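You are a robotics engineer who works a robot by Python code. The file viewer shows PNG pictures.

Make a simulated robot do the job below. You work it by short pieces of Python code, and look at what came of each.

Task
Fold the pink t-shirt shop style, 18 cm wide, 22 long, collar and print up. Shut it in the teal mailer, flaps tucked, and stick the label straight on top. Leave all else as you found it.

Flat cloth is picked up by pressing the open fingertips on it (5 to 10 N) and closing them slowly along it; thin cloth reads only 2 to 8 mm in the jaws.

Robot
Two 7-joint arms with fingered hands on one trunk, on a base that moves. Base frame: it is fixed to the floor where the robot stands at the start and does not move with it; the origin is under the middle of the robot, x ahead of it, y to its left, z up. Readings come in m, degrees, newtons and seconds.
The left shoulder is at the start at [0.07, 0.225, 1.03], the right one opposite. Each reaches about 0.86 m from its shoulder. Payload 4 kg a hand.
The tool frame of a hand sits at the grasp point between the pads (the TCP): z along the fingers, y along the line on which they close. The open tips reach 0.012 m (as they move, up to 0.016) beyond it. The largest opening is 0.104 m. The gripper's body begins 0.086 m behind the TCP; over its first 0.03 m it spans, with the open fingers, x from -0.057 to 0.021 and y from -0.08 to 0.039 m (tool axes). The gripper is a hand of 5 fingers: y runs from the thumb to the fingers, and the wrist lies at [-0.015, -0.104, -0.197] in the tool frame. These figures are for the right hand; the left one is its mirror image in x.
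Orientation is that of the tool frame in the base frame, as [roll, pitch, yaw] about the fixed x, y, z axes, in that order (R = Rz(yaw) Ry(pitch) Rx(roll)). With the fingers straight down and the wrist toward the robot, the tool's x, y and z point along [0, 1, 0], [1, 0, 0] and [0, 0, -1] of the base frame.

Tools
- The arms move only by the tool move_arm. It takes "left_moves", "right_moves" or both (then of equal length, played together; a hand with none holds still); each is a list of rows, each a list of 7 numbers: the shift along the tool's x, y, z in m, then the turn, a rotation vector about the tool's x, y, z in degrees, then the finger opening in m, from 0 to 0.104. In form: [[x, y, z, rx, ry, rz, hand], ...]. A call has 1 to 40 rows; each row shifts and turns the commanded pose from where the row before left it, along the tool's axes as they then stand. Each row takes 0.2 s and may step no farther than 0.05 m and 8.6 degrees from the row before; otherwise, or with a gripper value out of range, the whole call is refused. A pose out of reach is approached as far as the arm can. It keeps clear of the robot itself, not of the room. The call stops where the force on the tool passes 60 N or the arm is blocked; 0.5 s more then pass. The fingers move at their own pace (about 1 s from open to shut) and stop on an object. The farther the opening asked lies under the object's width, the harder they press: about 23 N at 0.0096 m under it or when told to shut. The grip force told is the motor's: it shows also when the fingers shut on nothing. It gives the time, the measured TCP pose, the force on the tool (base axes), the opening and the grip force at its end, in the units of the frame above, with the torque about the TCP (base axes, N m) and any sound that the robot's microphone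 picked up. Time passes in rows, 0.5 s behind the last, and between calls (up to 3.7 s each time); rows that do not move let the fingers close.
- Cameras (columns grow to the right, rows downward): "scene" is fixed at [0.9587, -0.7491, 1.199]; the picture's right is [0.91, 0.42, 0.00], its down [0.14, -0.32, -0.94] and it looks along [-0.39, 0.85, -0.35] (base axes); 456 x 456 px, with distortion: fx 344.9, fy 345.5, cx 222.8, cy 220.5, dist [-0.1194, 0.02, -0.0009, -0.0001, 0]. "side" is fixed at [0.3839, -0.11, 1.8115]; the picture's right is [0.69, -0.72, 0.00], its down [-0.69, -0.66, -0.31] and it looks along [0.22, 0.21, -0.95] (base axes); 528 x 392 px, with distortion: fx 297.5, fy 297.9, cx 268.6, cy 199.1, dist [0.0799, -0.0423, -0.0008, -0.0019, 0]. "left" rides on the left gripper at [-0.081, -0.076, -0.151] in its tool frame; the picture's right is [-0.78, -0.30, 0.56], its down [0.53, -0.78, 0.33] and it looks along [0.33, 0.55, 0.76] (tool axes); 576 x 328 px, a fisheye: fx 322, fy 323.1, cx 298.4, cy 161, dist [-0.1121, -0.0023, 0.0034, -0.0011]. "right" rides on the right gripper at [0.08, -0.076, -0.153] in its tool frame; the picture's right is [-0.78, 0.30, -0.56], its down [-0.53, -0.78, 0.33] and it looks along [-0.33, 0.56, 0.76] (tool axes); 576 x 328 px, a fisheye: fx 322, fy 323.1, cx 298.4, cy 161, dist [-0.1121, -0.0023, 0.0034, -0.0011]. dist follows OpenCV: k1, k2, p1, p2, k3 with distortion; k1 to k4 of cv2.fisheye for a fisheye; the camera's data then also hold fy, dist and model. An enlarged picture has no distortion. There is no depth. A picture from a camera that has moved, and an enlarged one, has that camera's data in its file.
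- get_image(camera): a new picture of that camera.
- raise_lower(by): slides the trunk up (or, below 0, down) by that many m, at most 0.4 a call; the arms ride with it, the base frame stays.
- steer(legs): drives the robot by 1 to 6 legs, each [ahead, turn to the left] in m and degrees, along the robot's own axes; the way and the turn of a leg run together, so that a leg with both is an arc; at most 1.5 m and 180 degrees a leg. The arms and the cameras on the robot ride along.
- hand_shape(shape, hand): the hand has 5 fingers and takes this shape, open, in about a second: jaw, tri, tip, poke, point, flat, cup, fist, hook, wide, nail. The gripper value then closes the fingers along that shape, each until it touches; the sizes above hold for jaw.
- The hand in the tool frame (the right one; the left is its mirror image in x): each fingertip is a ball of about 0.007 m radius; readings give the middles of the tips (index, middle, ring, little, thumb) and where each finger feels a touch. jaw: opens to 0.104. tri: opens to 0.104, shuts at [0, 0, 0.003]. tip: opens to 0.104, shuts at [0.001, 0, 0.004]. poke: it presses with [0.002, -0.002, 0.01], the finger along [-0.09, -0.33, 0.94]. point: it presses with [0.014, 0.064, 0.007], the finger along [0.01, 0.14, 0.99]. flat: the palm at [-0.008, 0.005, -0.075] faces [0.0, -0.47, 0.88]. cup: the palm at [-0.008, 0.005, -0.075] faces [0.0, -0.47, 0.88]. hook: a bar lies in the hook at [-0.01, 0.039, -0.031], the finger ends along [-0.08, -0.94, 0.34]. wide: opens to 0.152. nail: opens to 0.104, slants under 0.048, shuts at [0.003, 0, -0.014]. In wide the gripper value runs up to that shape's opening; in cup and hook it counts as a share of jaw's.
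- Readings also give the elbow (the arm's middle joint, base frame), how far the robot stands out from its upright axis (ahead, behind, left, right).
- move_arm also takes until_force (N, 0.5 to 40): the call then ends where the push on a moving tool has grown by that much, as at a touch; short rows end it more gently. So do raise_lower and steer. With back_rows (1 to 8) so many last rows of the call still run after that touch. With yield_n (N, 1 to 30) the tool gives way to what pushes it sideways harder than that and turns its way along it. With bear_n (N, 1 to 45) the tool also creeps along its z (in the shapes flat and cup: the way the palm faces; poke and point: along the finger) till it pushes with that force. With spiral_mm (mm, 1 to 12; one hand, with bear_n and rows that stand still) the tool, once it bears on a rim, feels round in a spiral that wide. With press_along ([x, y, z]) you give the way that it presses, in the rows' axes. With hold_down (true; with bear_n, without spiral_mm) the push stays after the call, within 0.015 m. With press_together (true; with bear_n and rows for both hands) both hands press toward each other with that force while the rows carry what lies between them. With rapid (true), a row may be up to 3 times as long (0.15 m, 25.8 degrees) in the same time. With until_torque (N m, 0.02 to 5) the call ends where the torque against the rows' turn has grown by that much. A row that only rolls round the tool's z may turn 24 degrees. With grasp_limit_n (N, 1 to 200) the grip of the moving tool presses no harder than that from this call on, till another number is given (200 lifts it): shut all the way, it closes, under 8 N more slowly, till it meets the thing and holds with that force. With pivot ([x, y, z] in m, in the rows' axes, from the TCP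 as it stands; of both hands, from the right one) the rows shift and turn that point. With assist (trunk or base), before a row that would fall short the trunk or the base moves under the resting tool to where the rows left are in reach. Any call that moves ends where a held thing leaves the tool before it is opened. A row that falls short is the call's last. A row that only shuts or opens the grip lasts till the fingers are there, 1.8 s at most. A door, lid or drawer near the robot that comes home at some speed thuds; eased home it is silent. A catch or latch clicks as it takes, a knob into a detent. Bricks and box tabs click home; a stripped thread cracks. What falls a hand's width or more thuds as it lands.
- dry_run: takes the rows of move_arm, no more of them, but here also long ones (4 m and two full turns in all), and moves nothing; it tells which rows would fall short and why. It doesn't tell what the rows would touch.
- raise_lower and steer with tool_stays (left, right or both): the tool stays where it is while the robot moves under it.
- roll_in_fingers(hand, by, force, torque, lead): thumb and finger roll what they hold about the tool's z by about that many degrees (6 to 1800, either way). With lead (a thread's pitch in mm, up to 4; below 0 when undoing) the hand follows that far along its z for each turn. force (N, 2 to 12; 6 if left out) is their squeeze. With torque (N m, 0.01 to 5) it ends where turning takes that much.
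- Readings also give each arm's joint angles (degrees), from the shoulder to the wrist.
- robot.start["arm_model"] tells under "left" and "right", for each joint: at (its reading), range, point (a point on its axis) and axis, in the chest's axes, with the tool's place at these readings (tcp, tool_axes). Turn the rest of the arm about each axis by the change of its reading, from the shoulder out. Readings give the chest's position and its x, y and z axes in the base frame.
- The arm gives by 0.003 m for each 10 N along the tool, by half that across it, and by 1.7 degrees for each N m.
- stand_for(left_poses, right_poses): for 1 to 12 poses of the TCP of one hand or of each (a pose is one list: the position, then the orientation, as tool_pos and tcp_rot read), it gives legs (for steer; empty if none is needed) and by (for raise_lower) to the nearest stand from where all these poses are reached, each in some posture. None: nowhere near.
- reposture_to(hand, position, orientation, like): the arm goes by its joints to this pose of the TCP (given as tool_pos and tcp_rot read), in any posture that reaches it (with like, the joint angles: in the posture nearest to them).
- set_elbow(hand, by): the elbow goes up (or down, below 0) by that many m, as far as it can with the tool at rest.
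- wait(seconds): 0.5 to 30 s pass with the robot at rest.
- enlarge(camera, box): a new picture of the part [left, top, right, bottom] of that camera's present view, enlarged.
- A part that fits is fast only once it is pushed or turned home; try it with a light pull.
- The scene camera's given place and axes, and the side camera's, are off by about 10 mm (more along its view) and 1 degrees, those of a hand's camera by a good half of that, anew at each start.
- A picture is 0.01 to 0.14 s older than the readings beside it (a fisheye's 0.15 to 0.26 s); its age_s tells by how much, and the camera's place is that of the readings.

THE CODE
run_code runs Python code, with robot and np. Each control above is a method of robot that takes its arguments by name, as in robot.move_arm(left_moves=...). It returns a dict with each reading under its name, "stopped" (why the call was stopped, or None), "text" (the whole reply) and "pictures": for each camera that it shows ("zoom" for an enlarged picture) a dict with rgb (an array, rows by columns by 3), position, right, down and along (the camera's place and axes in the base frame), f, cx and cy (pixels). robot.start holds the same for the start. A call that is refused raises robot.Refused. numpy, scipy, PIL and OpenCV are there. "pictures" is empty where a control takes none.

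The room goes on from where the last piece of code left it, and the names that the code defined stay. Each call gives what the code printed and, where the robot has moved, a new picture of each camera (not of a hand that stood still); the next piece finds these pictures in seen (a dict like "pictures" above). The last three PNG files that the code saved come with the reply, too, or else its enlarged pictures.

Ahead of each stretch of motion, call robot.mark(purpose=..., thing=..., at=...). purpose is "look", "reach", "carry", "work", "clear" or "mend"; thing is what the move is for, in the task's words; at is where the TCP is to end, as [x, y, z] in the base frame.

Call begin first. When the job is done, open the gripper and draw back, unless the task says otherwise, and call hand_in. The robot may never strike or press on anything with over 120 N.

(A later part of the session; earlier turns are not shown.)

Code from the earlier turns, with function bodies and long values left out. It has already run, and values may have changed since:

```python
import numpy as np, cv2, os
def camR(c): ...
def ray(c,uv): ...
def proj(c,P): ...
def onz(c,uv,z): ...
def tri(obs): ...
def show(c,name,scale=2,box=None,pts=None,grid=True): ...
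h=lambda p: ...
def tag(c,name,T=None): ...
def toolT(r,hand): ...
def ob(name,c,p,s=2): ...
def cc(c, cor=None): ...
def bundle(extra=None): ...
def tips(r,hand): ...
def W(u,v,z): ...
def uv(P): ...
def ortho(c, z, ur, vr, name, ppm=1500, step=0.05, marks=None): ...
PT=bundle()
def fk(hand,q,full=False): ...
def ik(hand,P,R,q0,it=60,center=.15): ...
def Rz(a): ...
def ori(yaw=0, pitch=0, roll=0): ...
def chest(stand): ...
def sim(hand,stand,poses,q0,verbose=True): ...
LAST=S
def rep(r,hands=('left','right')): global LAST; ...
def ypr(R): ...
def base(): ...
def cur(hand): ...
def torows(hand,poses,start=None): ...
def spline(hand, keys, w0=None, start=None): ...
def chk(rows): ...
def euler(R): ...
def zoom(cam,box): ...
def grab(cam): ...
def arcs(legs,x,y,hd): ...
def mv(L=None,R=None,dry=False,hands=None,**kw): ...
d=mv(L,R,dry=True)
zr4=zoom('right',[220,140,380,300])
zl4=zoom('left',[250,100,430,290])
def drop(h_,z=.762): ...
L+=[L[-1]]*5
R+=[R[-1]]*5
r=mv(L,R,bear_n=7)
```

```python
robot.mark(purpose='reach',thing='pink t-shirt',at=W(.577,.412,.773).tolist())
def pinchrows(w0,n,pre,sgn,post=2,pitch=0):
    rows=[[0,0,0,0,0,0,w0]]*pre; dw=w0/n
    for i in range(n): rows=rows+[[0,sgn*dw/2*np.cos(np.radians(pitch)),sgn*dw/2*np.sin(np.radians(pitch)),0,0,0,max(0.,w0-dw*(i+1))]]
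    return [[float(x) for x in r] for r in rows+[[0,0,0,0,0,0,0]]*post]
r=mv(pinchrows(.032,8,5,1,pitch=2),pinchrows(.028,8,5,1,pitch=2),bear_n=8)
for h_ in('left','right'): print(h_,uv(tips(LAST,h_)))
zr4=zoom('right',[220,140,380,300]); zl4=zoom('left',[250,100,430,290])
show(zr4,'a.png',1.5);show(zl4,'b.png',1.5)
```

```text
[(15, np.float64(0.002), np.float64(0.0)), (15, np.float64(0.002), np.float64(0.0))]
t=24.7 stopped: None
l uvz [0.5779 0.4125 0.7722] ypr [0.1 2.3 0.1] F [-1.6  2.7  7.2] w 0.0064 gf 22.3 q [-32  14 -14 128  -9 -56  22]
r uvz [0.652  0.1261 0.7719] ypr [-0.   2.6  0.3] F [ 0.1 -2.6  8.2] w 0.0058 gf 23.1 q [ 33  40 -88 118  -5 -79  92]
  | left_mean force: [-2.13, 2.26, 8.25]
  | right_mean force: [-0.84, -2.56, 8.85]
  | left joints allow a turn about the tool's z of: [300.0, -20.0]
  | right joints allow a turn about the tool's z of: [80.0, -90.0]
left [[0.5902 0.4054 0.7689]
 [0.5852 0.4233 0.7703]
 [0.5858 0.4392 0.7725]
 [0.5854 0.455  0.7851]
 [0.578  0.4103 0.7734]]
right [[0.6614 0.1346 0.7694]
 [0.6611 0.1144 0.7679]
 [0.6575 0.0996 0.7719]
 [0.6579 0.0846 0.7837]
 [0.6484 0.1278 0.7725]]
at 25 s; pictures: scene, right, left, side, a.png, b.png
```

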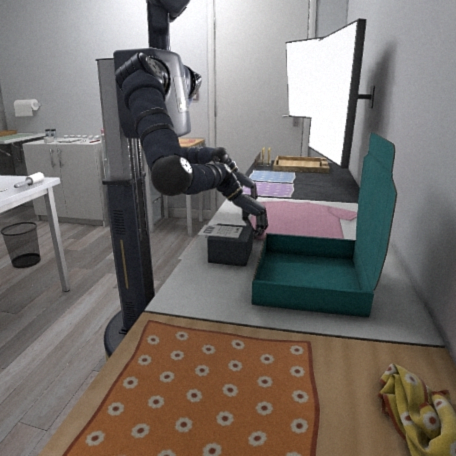

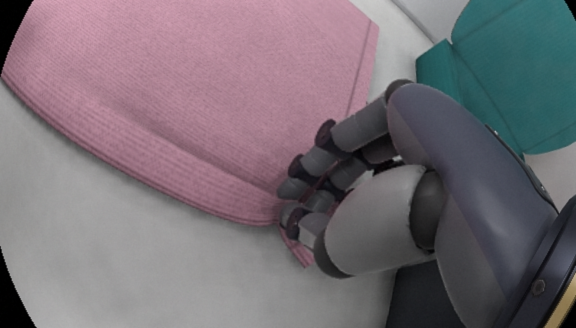

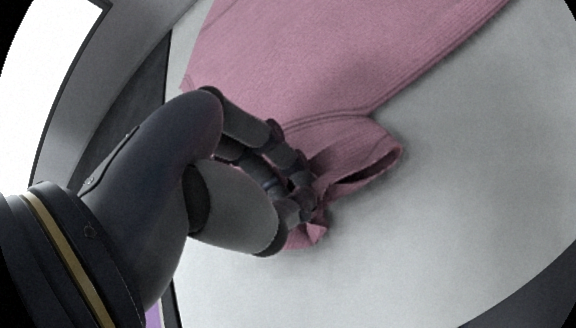

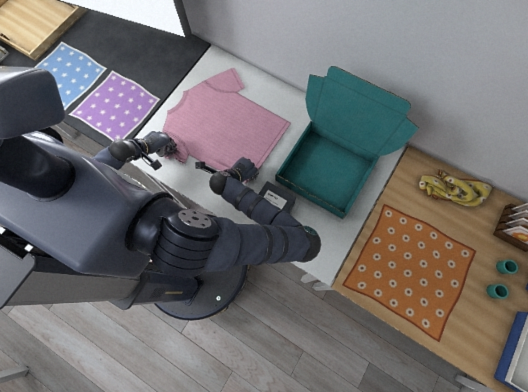

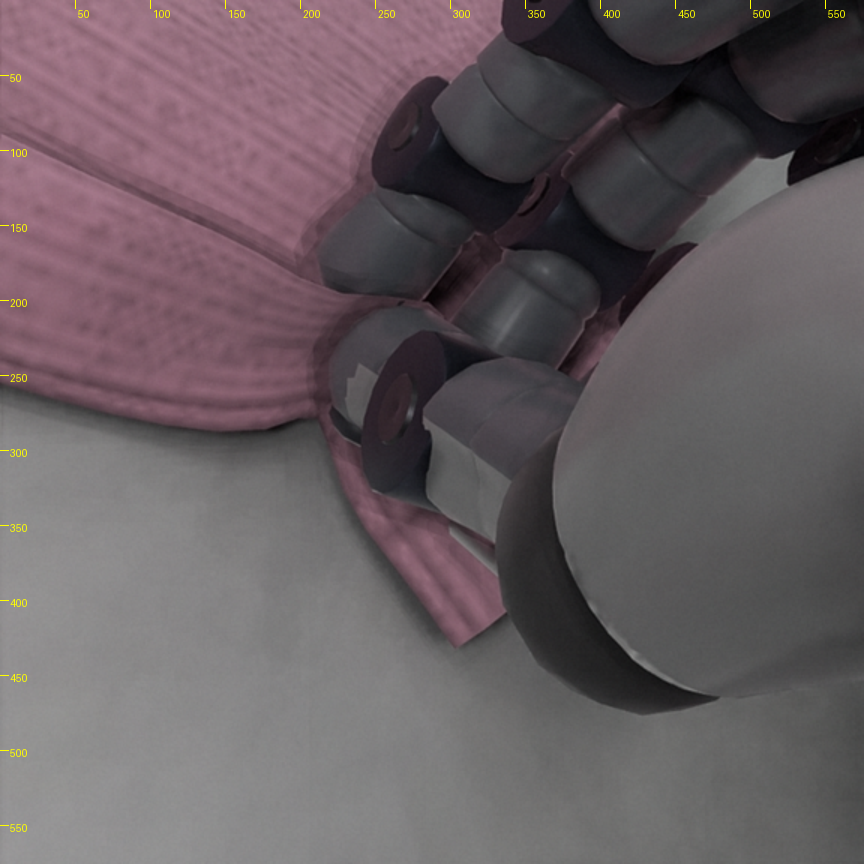

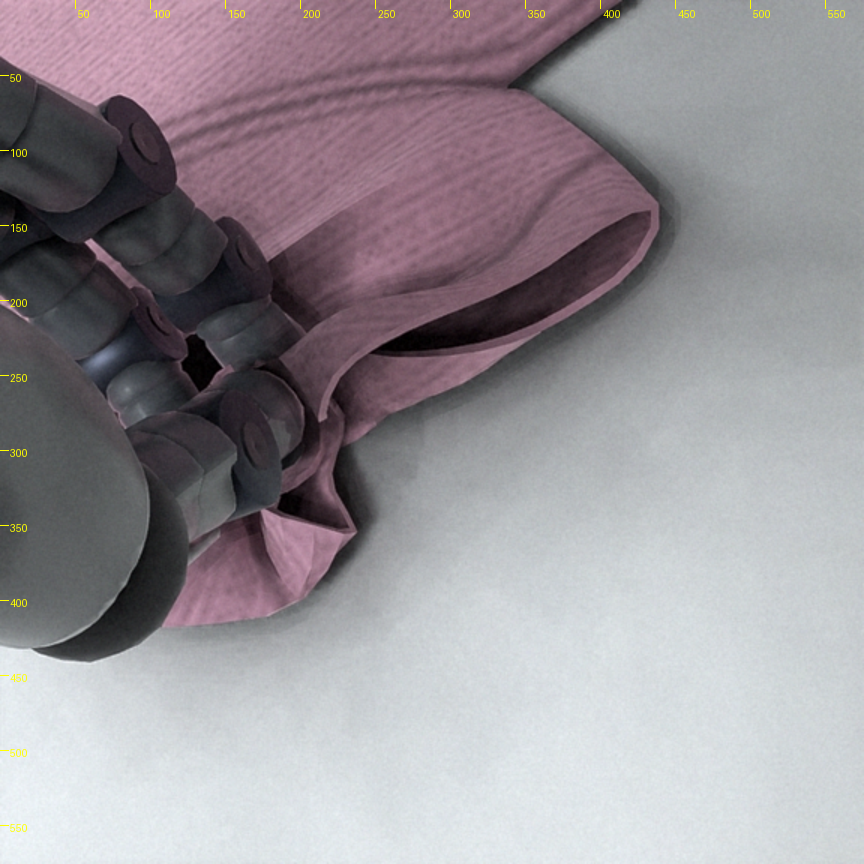

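```python
robot.mark(purpose='work',thing='pink t-shirt',at=W(.69,.412,.872).tolist())
L=spline('left',[(3,(.590,.412,.808),ori(0,-2),0),(6,(.628,.412,.848),ori(0,-9),0),(10,(.690,.412,.872),ori(0,-18),0)],w0=0)
R=spline('right',[(3,(.656,.126,.788),ori(0,-2),0),(6,(.668,.126,.803),ori(0,-9),0),(10,(.690,.126,.812),ori(0,-18),0)],w0=0)
d=mv(L,R,dry=True)
if 'every row' in d['text']:
    mv(L,R)
    a=zoom('scene',[200,160,330,260]); zr4=zoom('right',[120,40,380,300]); zl4=zoom('left',[220,60,480,320])
    show(a,'a.png',2);show(zr4,'b.png',1.5);show(zl4,'c.png',1.5)
```

```text
[(10, np.float64(0.02), np.float64(2.5)), (10, np.float64(0.007), np.float64(2.4))]
every row is in reach
left fingertips at the last pose, as now bent (base frame): [[0.604, 0.537, 0.86], [0.595, 0.555, 0.864], [0.593, 0.57, 0.866], [0.595, 0.587, 0.876], [0.594, 0.54, 0.868]]
right fingertips at the last pose, as now bent (base frame): [[0.656, 0.272, 0.802], [0.659, 0.252, 0.803], [0.66, 0.237, 0.807], [0.669, 0.223, 0.817], [0.647, 0.263, 0.809]]
[(10, np.float64(0.02), np.float64(2.5)), (10, np.float64(0.007), np.float64(2.4))]
t=27.3 stopped: None
l uvz [0.6909 0.4122 0.8676] ypr [ -0.4 -18.5  -0.3] F [-0.5  0.8  0.9] w 0.0051 gf 23.1 q [  11   13  -16  117   12 -105   19]
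r uvz [0.69   0.1256 0.8075] ypr [ -0.1 -18.6  -0.1] F [-0.9  1.1 -2.1] w 0.0 gf 23.1 q [ 44  38 -77 111  34 -82  74]
  | left joints allow a turn about the tool's z of: [220.0, -30.0]
  | right joints allow a turn about the tool's z of: [110.0, -220.0]
at 28 s; pictures: scene, right, left, side, a.png, b.png, c.png
```

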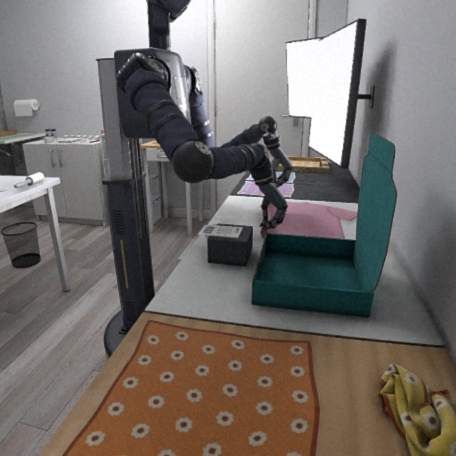

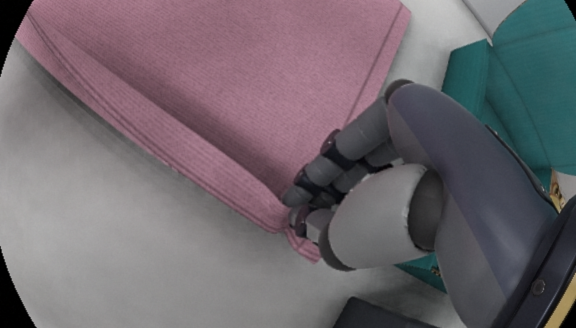

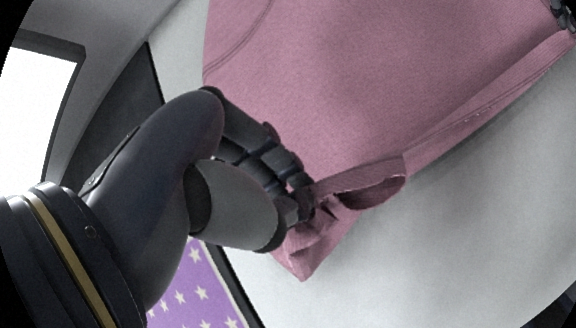

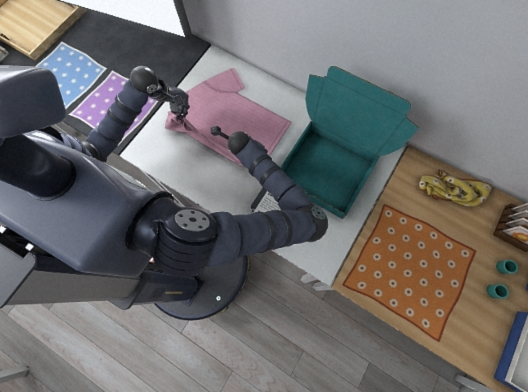

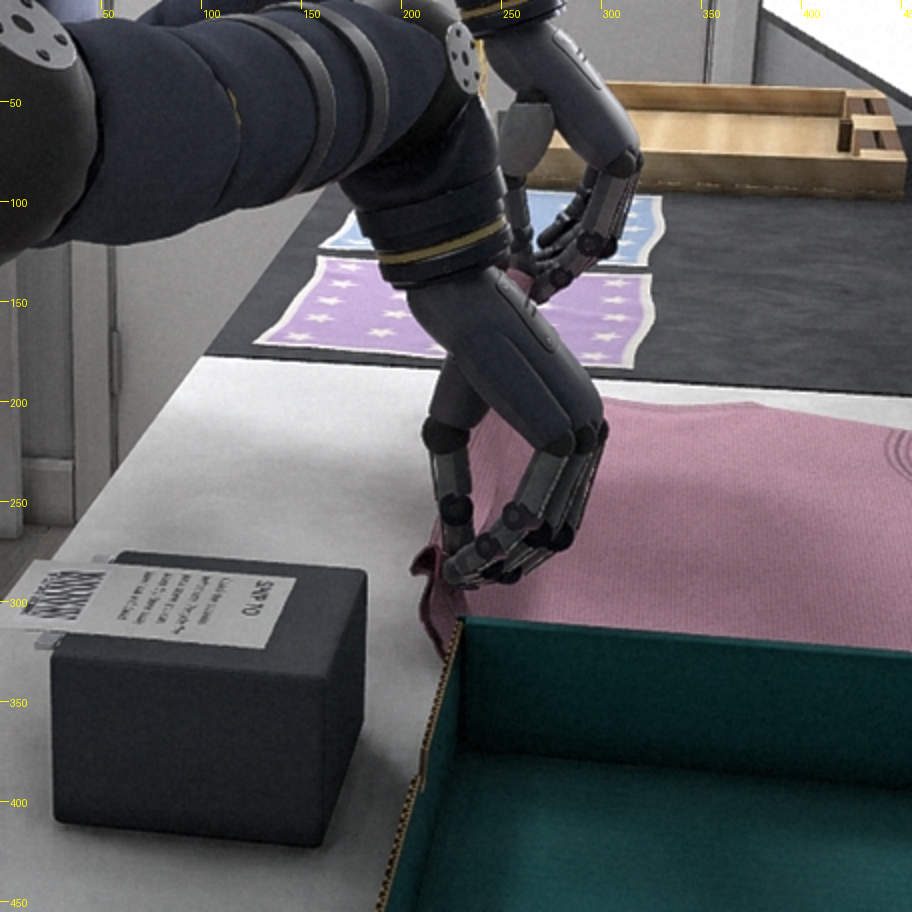

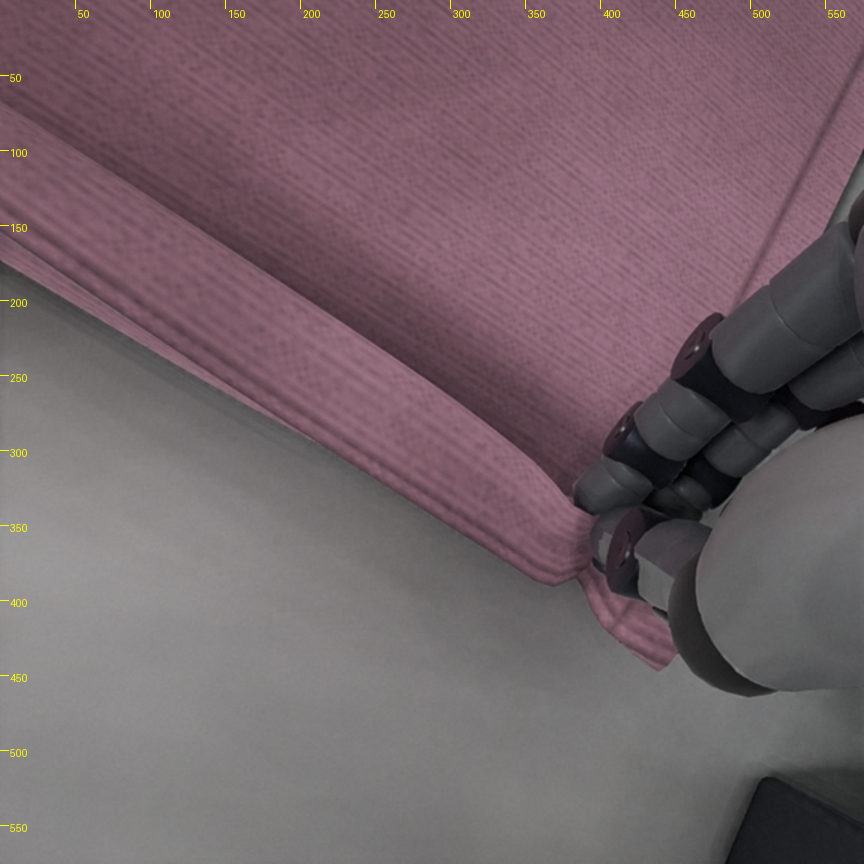

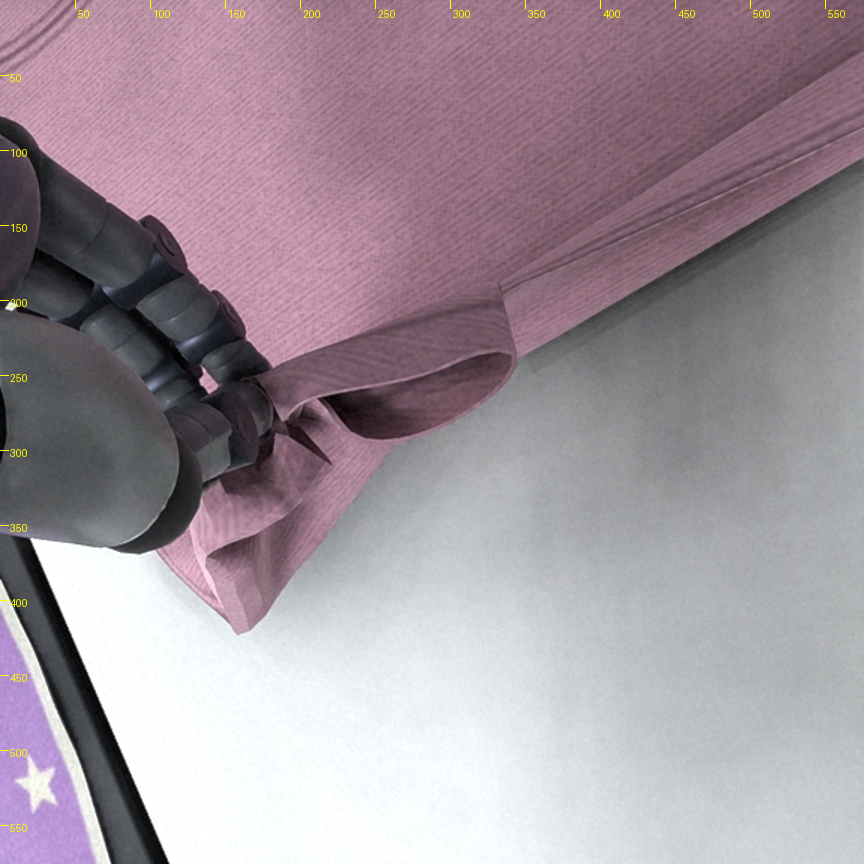

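```python
def top(name='a.png',z=.766,box=(140,50,300,210),ur=(.50,1.10),vr=(.0,.62),ppm=1600,marks=None):
    c=zoom('side',box); ortho(c,z,ur,vr,name,ppm=ppm,marks=marks); return c
c=top()
for h_ in('left','right'): print(h_,uv(tips(LAST,h_)))
ortho(tag(seen['left'],'left'),.766,(.5,1.1),(0,.62),'b.png',ppm=1600)
ortho(tag(seen['right'],'right'),.766,(.5,1.1),(0,.62),'c.png',ppm=1600)
```

```text
left [[0.7024 0.4072 0.859 ]
 [0.696  0.4231 0.8641]
 [0.6975 0.4387 0.8656]
 [0.7013 0.4551 0.8763]
 [0.6932 0.4097 0.8679]]
right [[0.6953 0.1342 0.8011]
 [0.6966 0.1148 0.802 ]
 [0.6909 0.0982 0.8072]
 [0.6967 0.0826 0.8171]
 [0.6891 0.1252 0.8078]]
at 28 s; pictures: a.png, b.png, c.png
```

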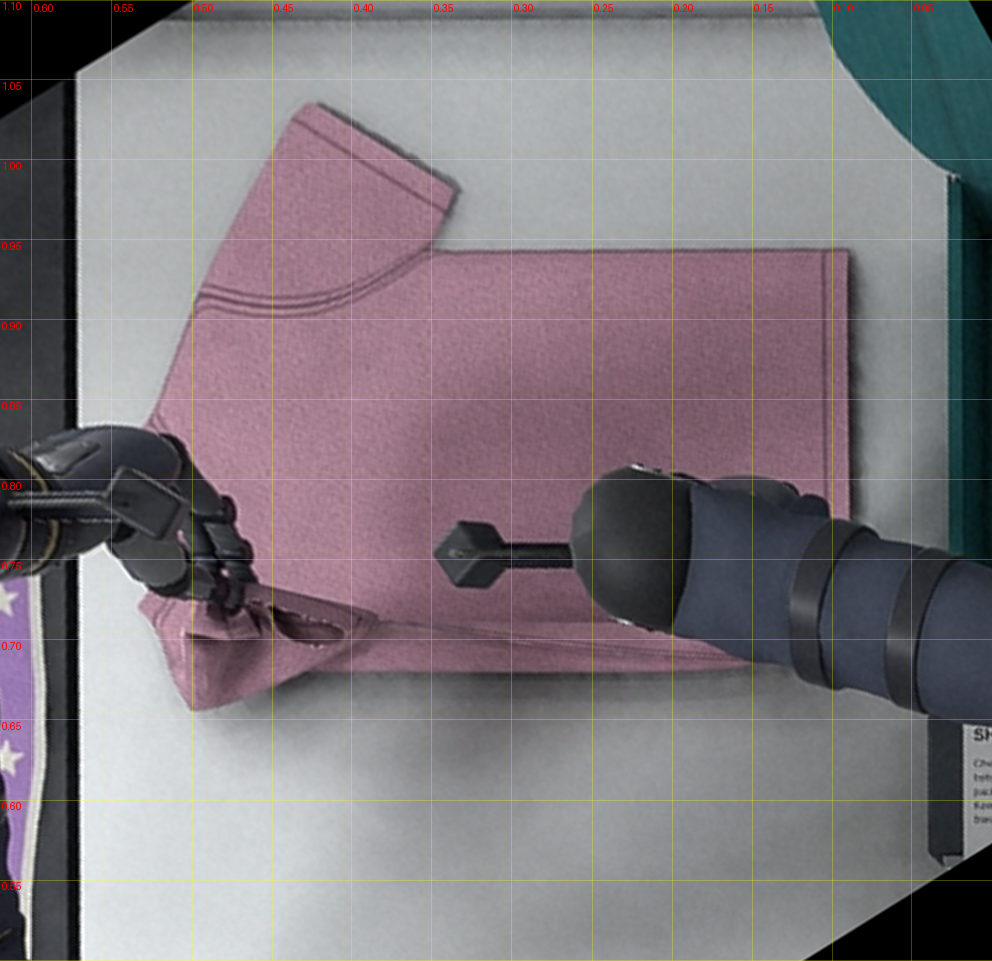

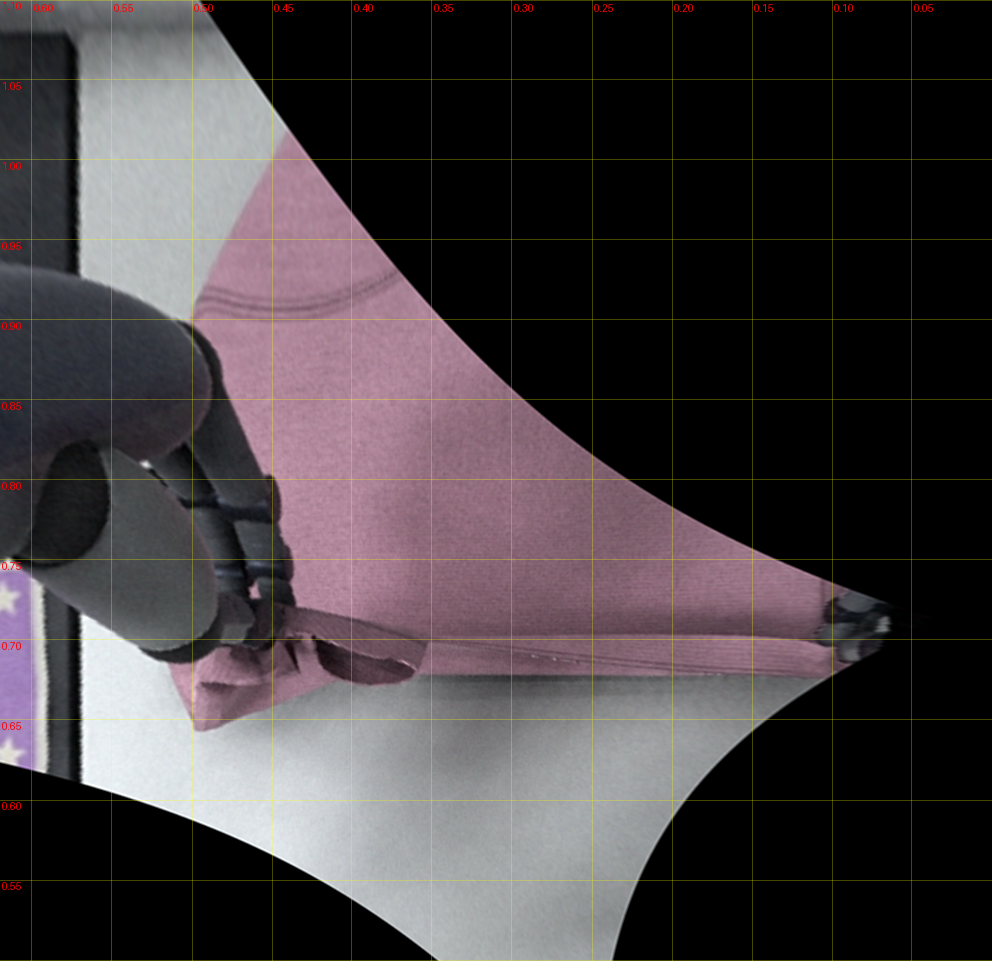

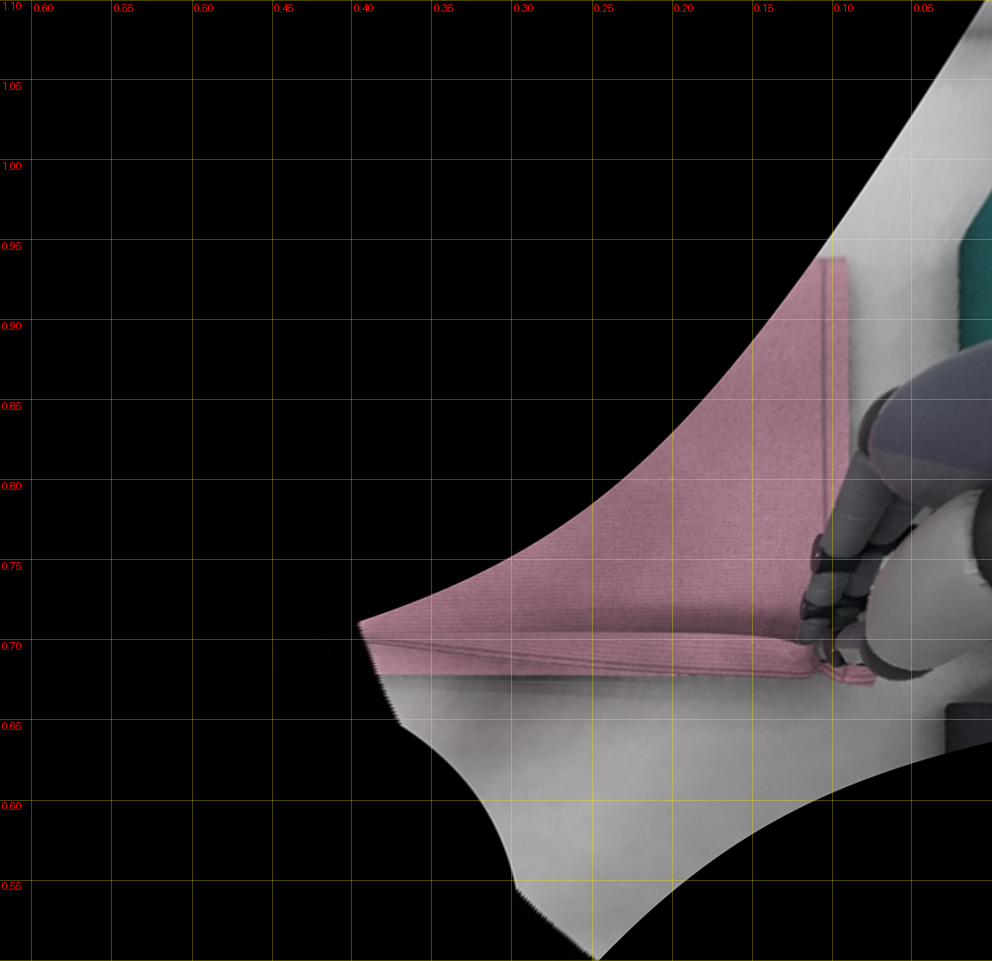

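```python
robot.mark(purpose='work',thing='pink t-shirt',at=W(.80,.412,.79).tolist())
L=spline('left',[(4,(.745,.412,.855),ori(0,-21),0),(7,(.785,.412,.820),ori(0,-22),0),(10,(.802,.412,.792),ori(0,-22),0)],w0=0)
R=spline('right',[(4,(.712,.126,.806),ori(0,-21),0),(7,(.728,.126,.797),ori(0,-22),0),(10,(.736,.126,.790),ori(0,-22),0)],w0=0)
d=mv(L,R,dry=True)
if 'every row' in d['text']:
    mv(L,R)
    c=top()
    zr4=zoom('right',[120,40,380,300]); zl4=zoom('left',[220,60,480,320])
    show(zr4,'b.png',1.5);show(zl4,'c.png',1.5)
```

```text
[(10, np.float64(0.02), np.float64(0.8)), (10, np.float64(0.007), np.float64(0.7))]
every row is in reach
left fingertips at the last pose, as now bent (base frame): [[0.713, 0.564, 0.784], [0.704, 0.577, 0.788], [0.7, 0.593, 0.79], [0.703, 0.61, 0.801], [0.704, 0.565, 0.792]]
right fingertips at the last pose, as now bent (base frame): [[0.7, 0.276, 0.784], [0.704, 0.261, 0.783], [0.702, 0.246, 0.79], [0.711, 0.232, 0.801], [0.696, 0.268, 0.791]]
[(10, np.float64(0.02), np.float64(0.8)), (10, np.float64(0.007), np.float64(0.7))]
t=30.6 stopped: None
l uvz [0.8016 0.4121 0.7926] ypr [  0.2 -21.8   0.1] F [0.5 1.2 0.8] w 0.0035 gf 23.4 q [ 27  13 -24  82  17 -87  19]
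r uvz [0.7364 0.1261 0.7902] ypr [  0.1 -21.6  -0.1] F [-1.9 -0.1 -1.3] w 0.0 gf 23.6 q [ 48  34 -77  98  40 -77  67]
  | left joints allow a turn about the tool's z of: [90.0, -100.0]
  | right joints allow a turn about the tool's z of: [130.0, -140.0]
at 31 s; pictures: scene, right, left, side, a.png, b.png, c.png
```

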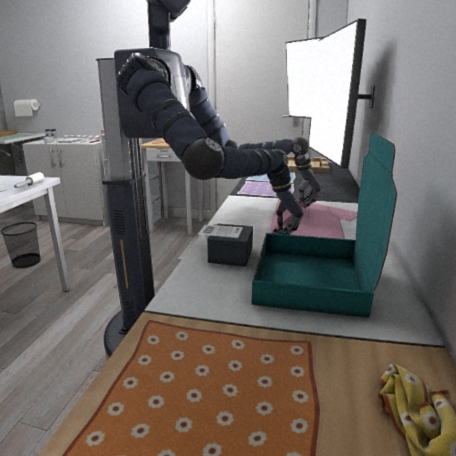

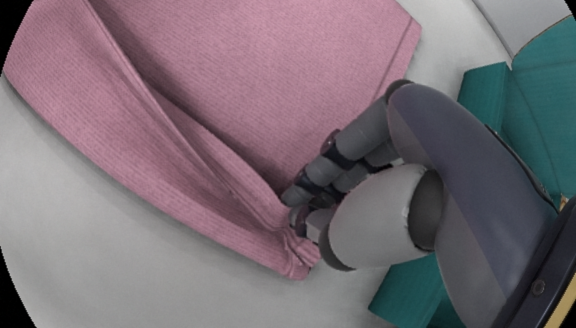

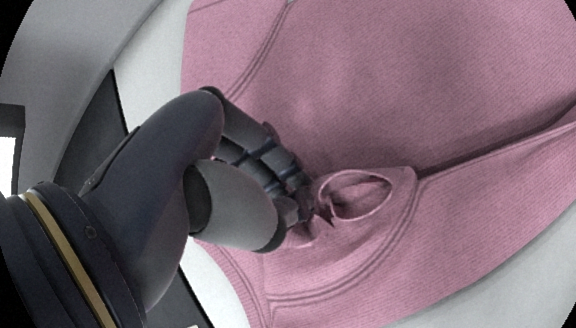

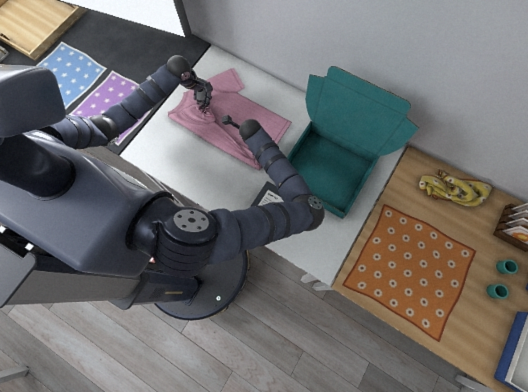

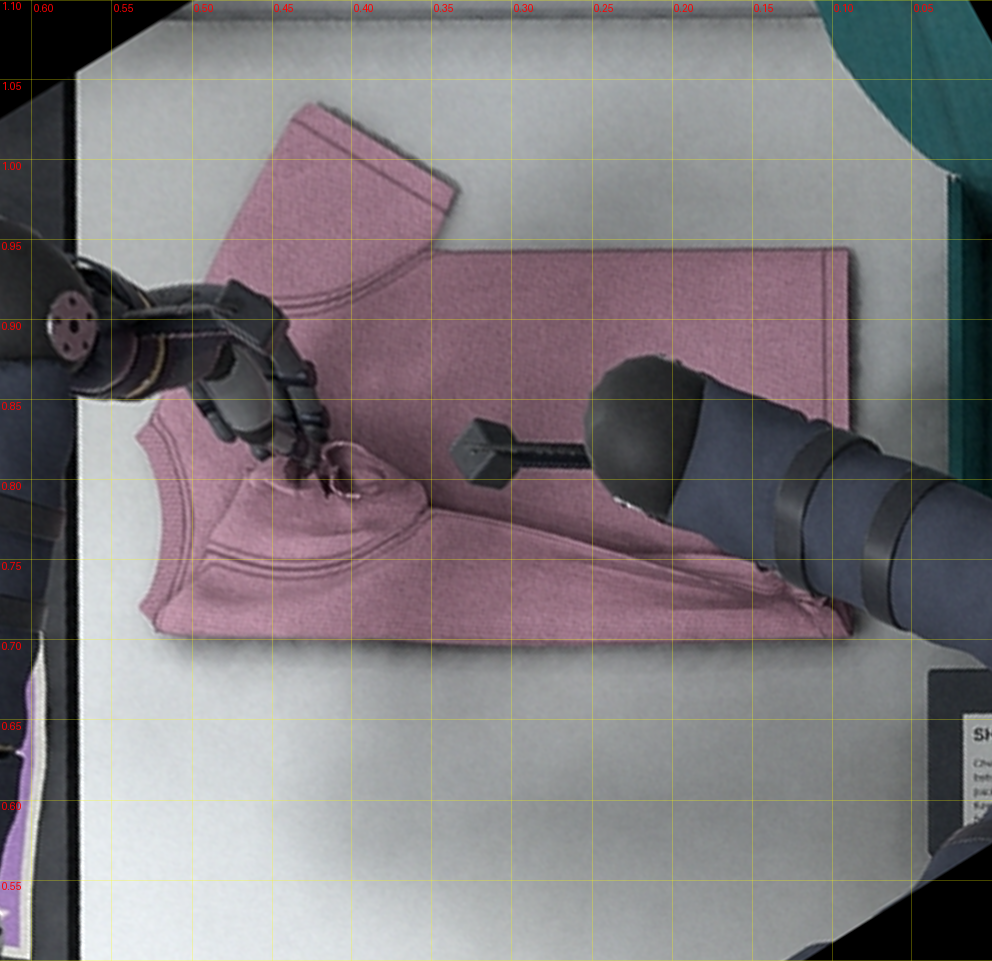

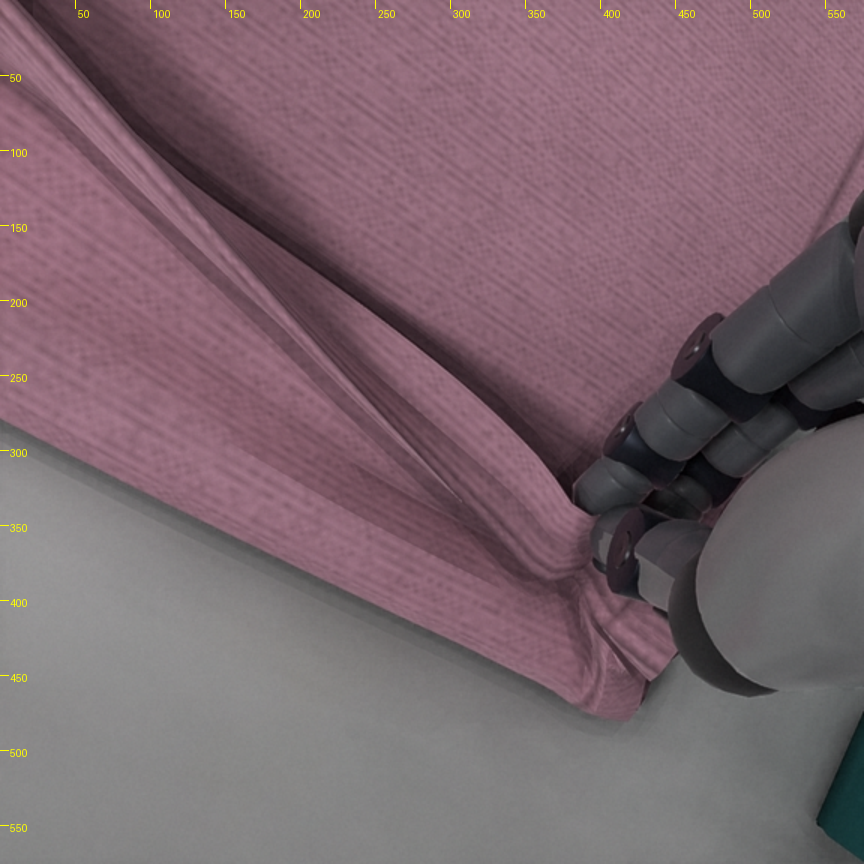

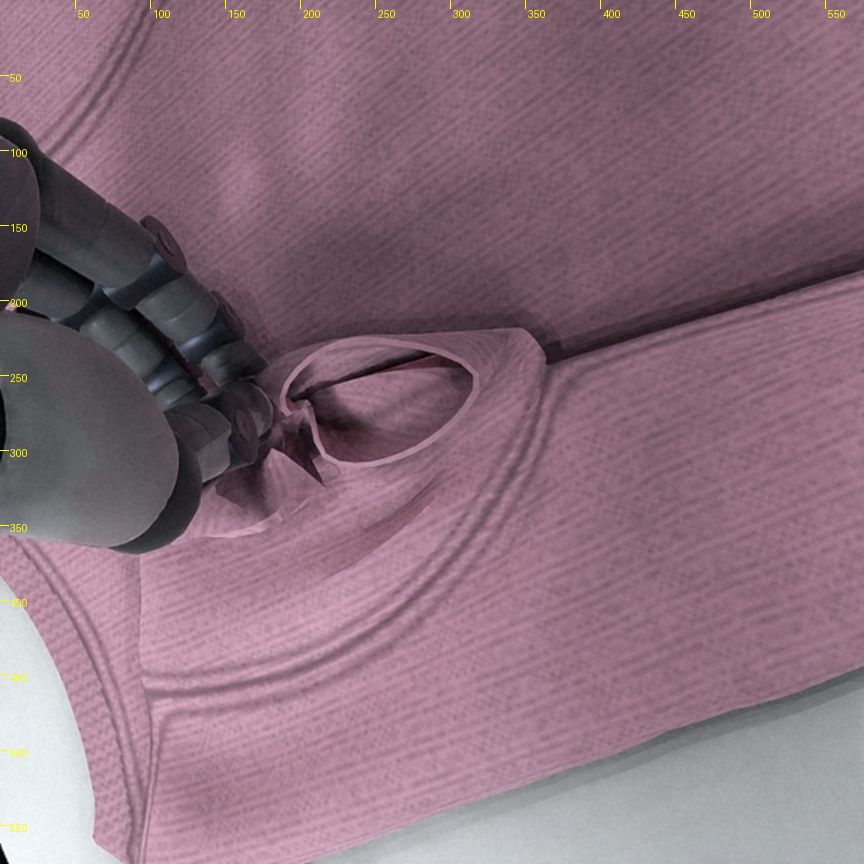

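```python
robot.mark(purpose='work',thing='pink t-shirt',at=W(.778,.412,.793).tolist())
L=spline('left',[(3,(.788,.412,.799),ori(0,-22),0),(5,(.778,.412,.793),ori(0,-22),0)],w0=0)
R=spline('right',[(3,(.725,.126,.794),ori(0,-22),0),(5,(.718,.126,.790),ori(0,-22),0)],w0=0)
mv(L,R)
c=top()
zr4=zoom('right',[120,40,380,300]); zl4=zoom('left',[220,60,480,320])
show(zr4,'b.png',1.5);show(zl4,'c.png',1.5)
```

```text
[(5, np.float64(0.007), np.float64(0.1)), (5, np.float64(0.005), np.float64(0.2))]
t=32.0 stopped: None
l uvz [0.7776 0.4118 0.7925] ypr [ -0.3 -22.2  -0.1] F [2.9 0.9 1.2] w 0.0035 gf 23.3 q [ 23  14 -24  87  17 -89  20]
r uvz [0.7177 0.1256 0.79  ] ypr [  0.  -22.1  -0.2] F [-0.5  0.8  1. ] w 0.0 gf 22.7 q [ 46  35 -77 101  39 -78  69]
  | left joints allow a turn about the tool's z of: [100.0, -90.0]
  | right joints allow a turn about the tool's z of: [140.0, -170.0]
at 32 s; pictures: scene, right, left, side, a.png, b.png, c.png
```

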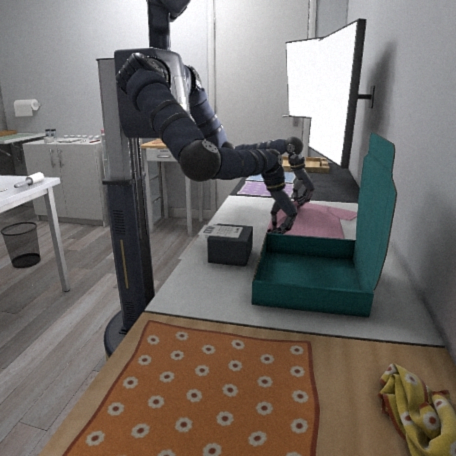

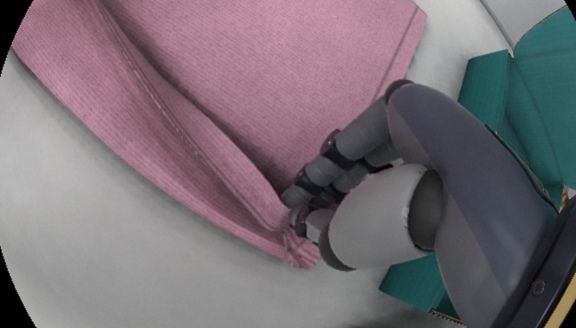

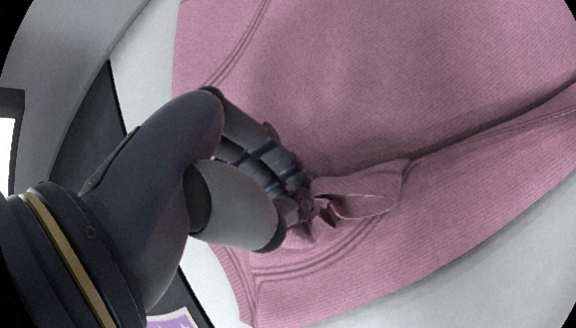

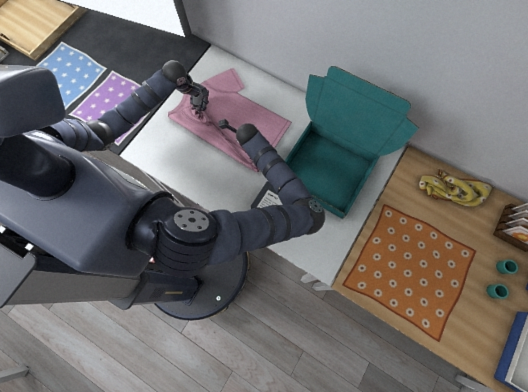

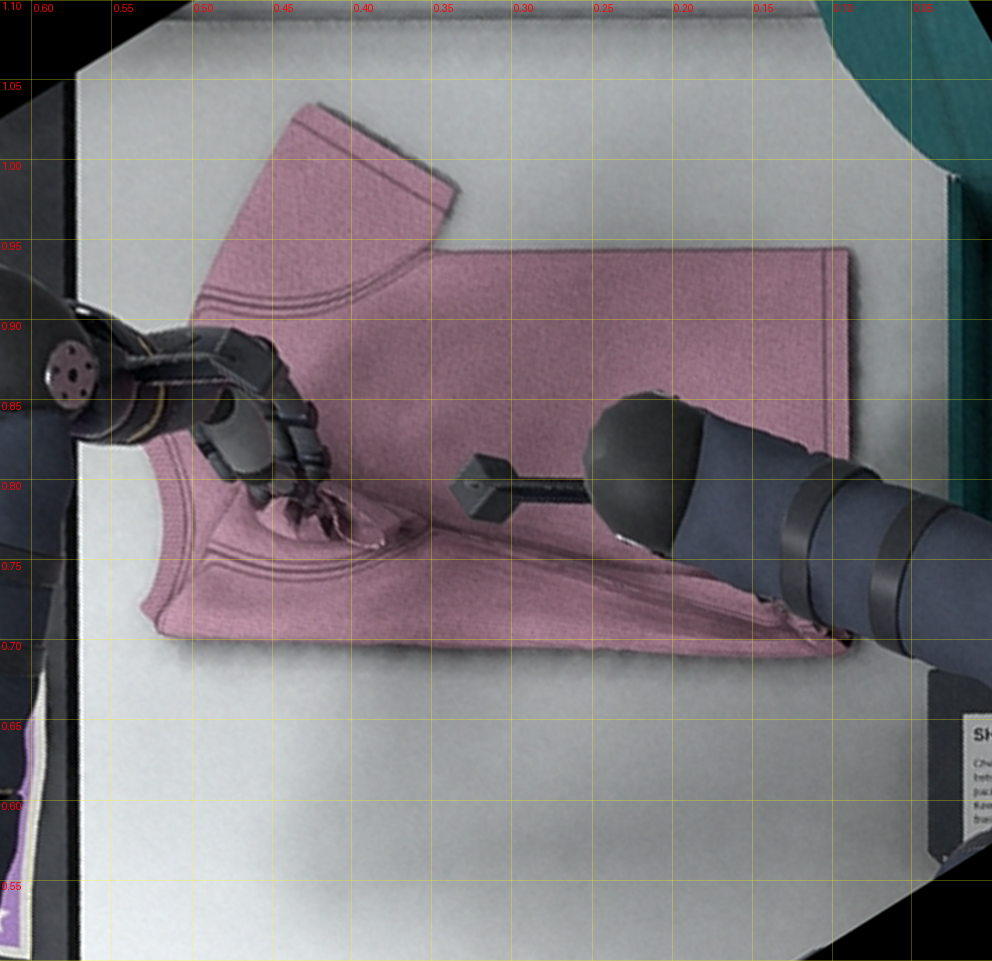

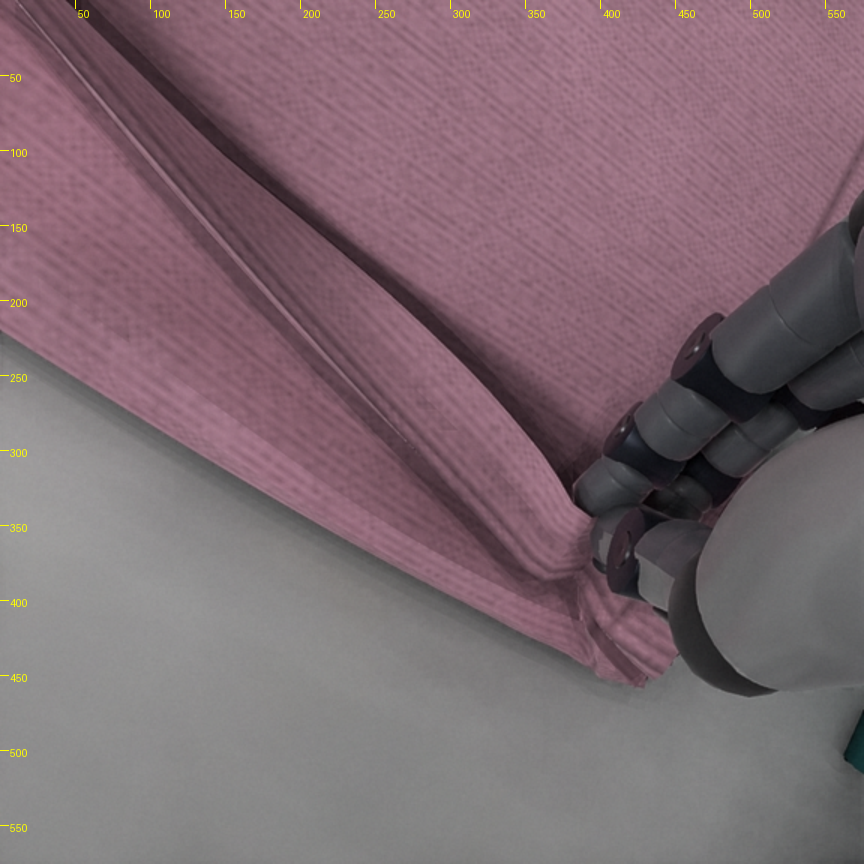

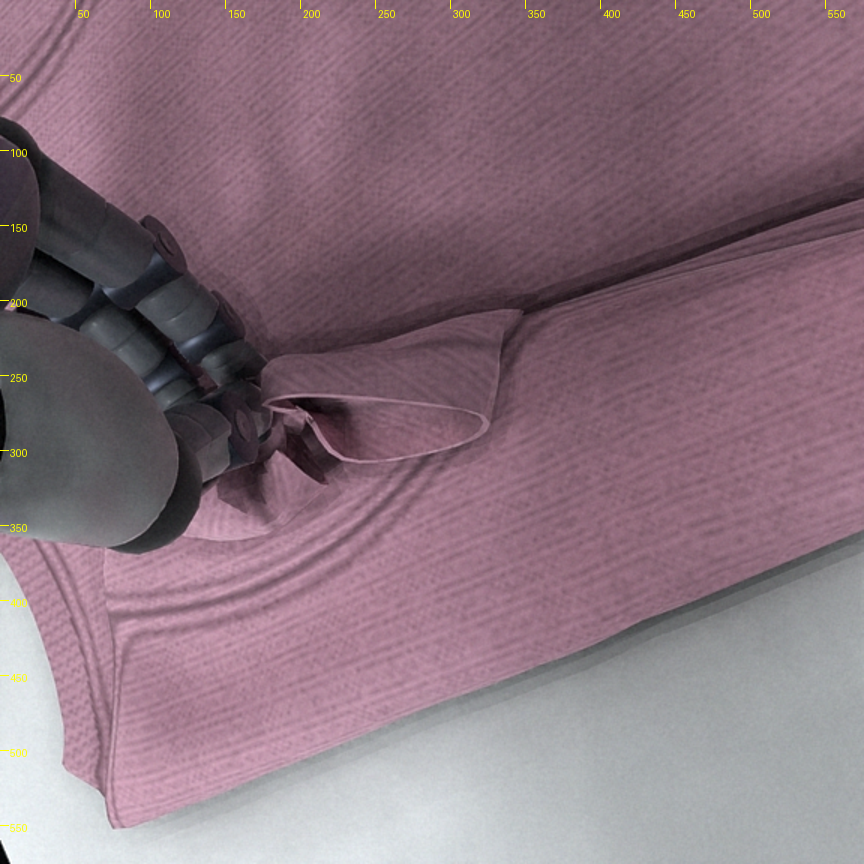

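```python
robot.mark(purpose='mend',thing='pink t-shirt',at=W(.70,.412,.858).tolist())
L=spline('left',[(3,(.755,.412,.832),ori(0,-22),0),(7,(.695,.412,.860),ori(0,-22),0)],w0=0)
mv(L)
c=top()
ortho(grab('left'),.766,(.5,1.1),(0,.62),'b.png',ppm=1600)
```

```text
[(7, np.float64(0.019), np.float64(0.2))]
t=34.1 stopped: None
l uvz [0.6952 0.4119 0.8599] ypr [  0.2 -21.9   0. ] F [1.1 0.4 1.5] w 0.0035 gf 22.8 q [  15   18  -22  113   18 -105   26]
  | left joints allow a turn about the tool's z of: [210.0, -20.0]
at 34 s; pictures: scene, left, side, a.png, b.png
```

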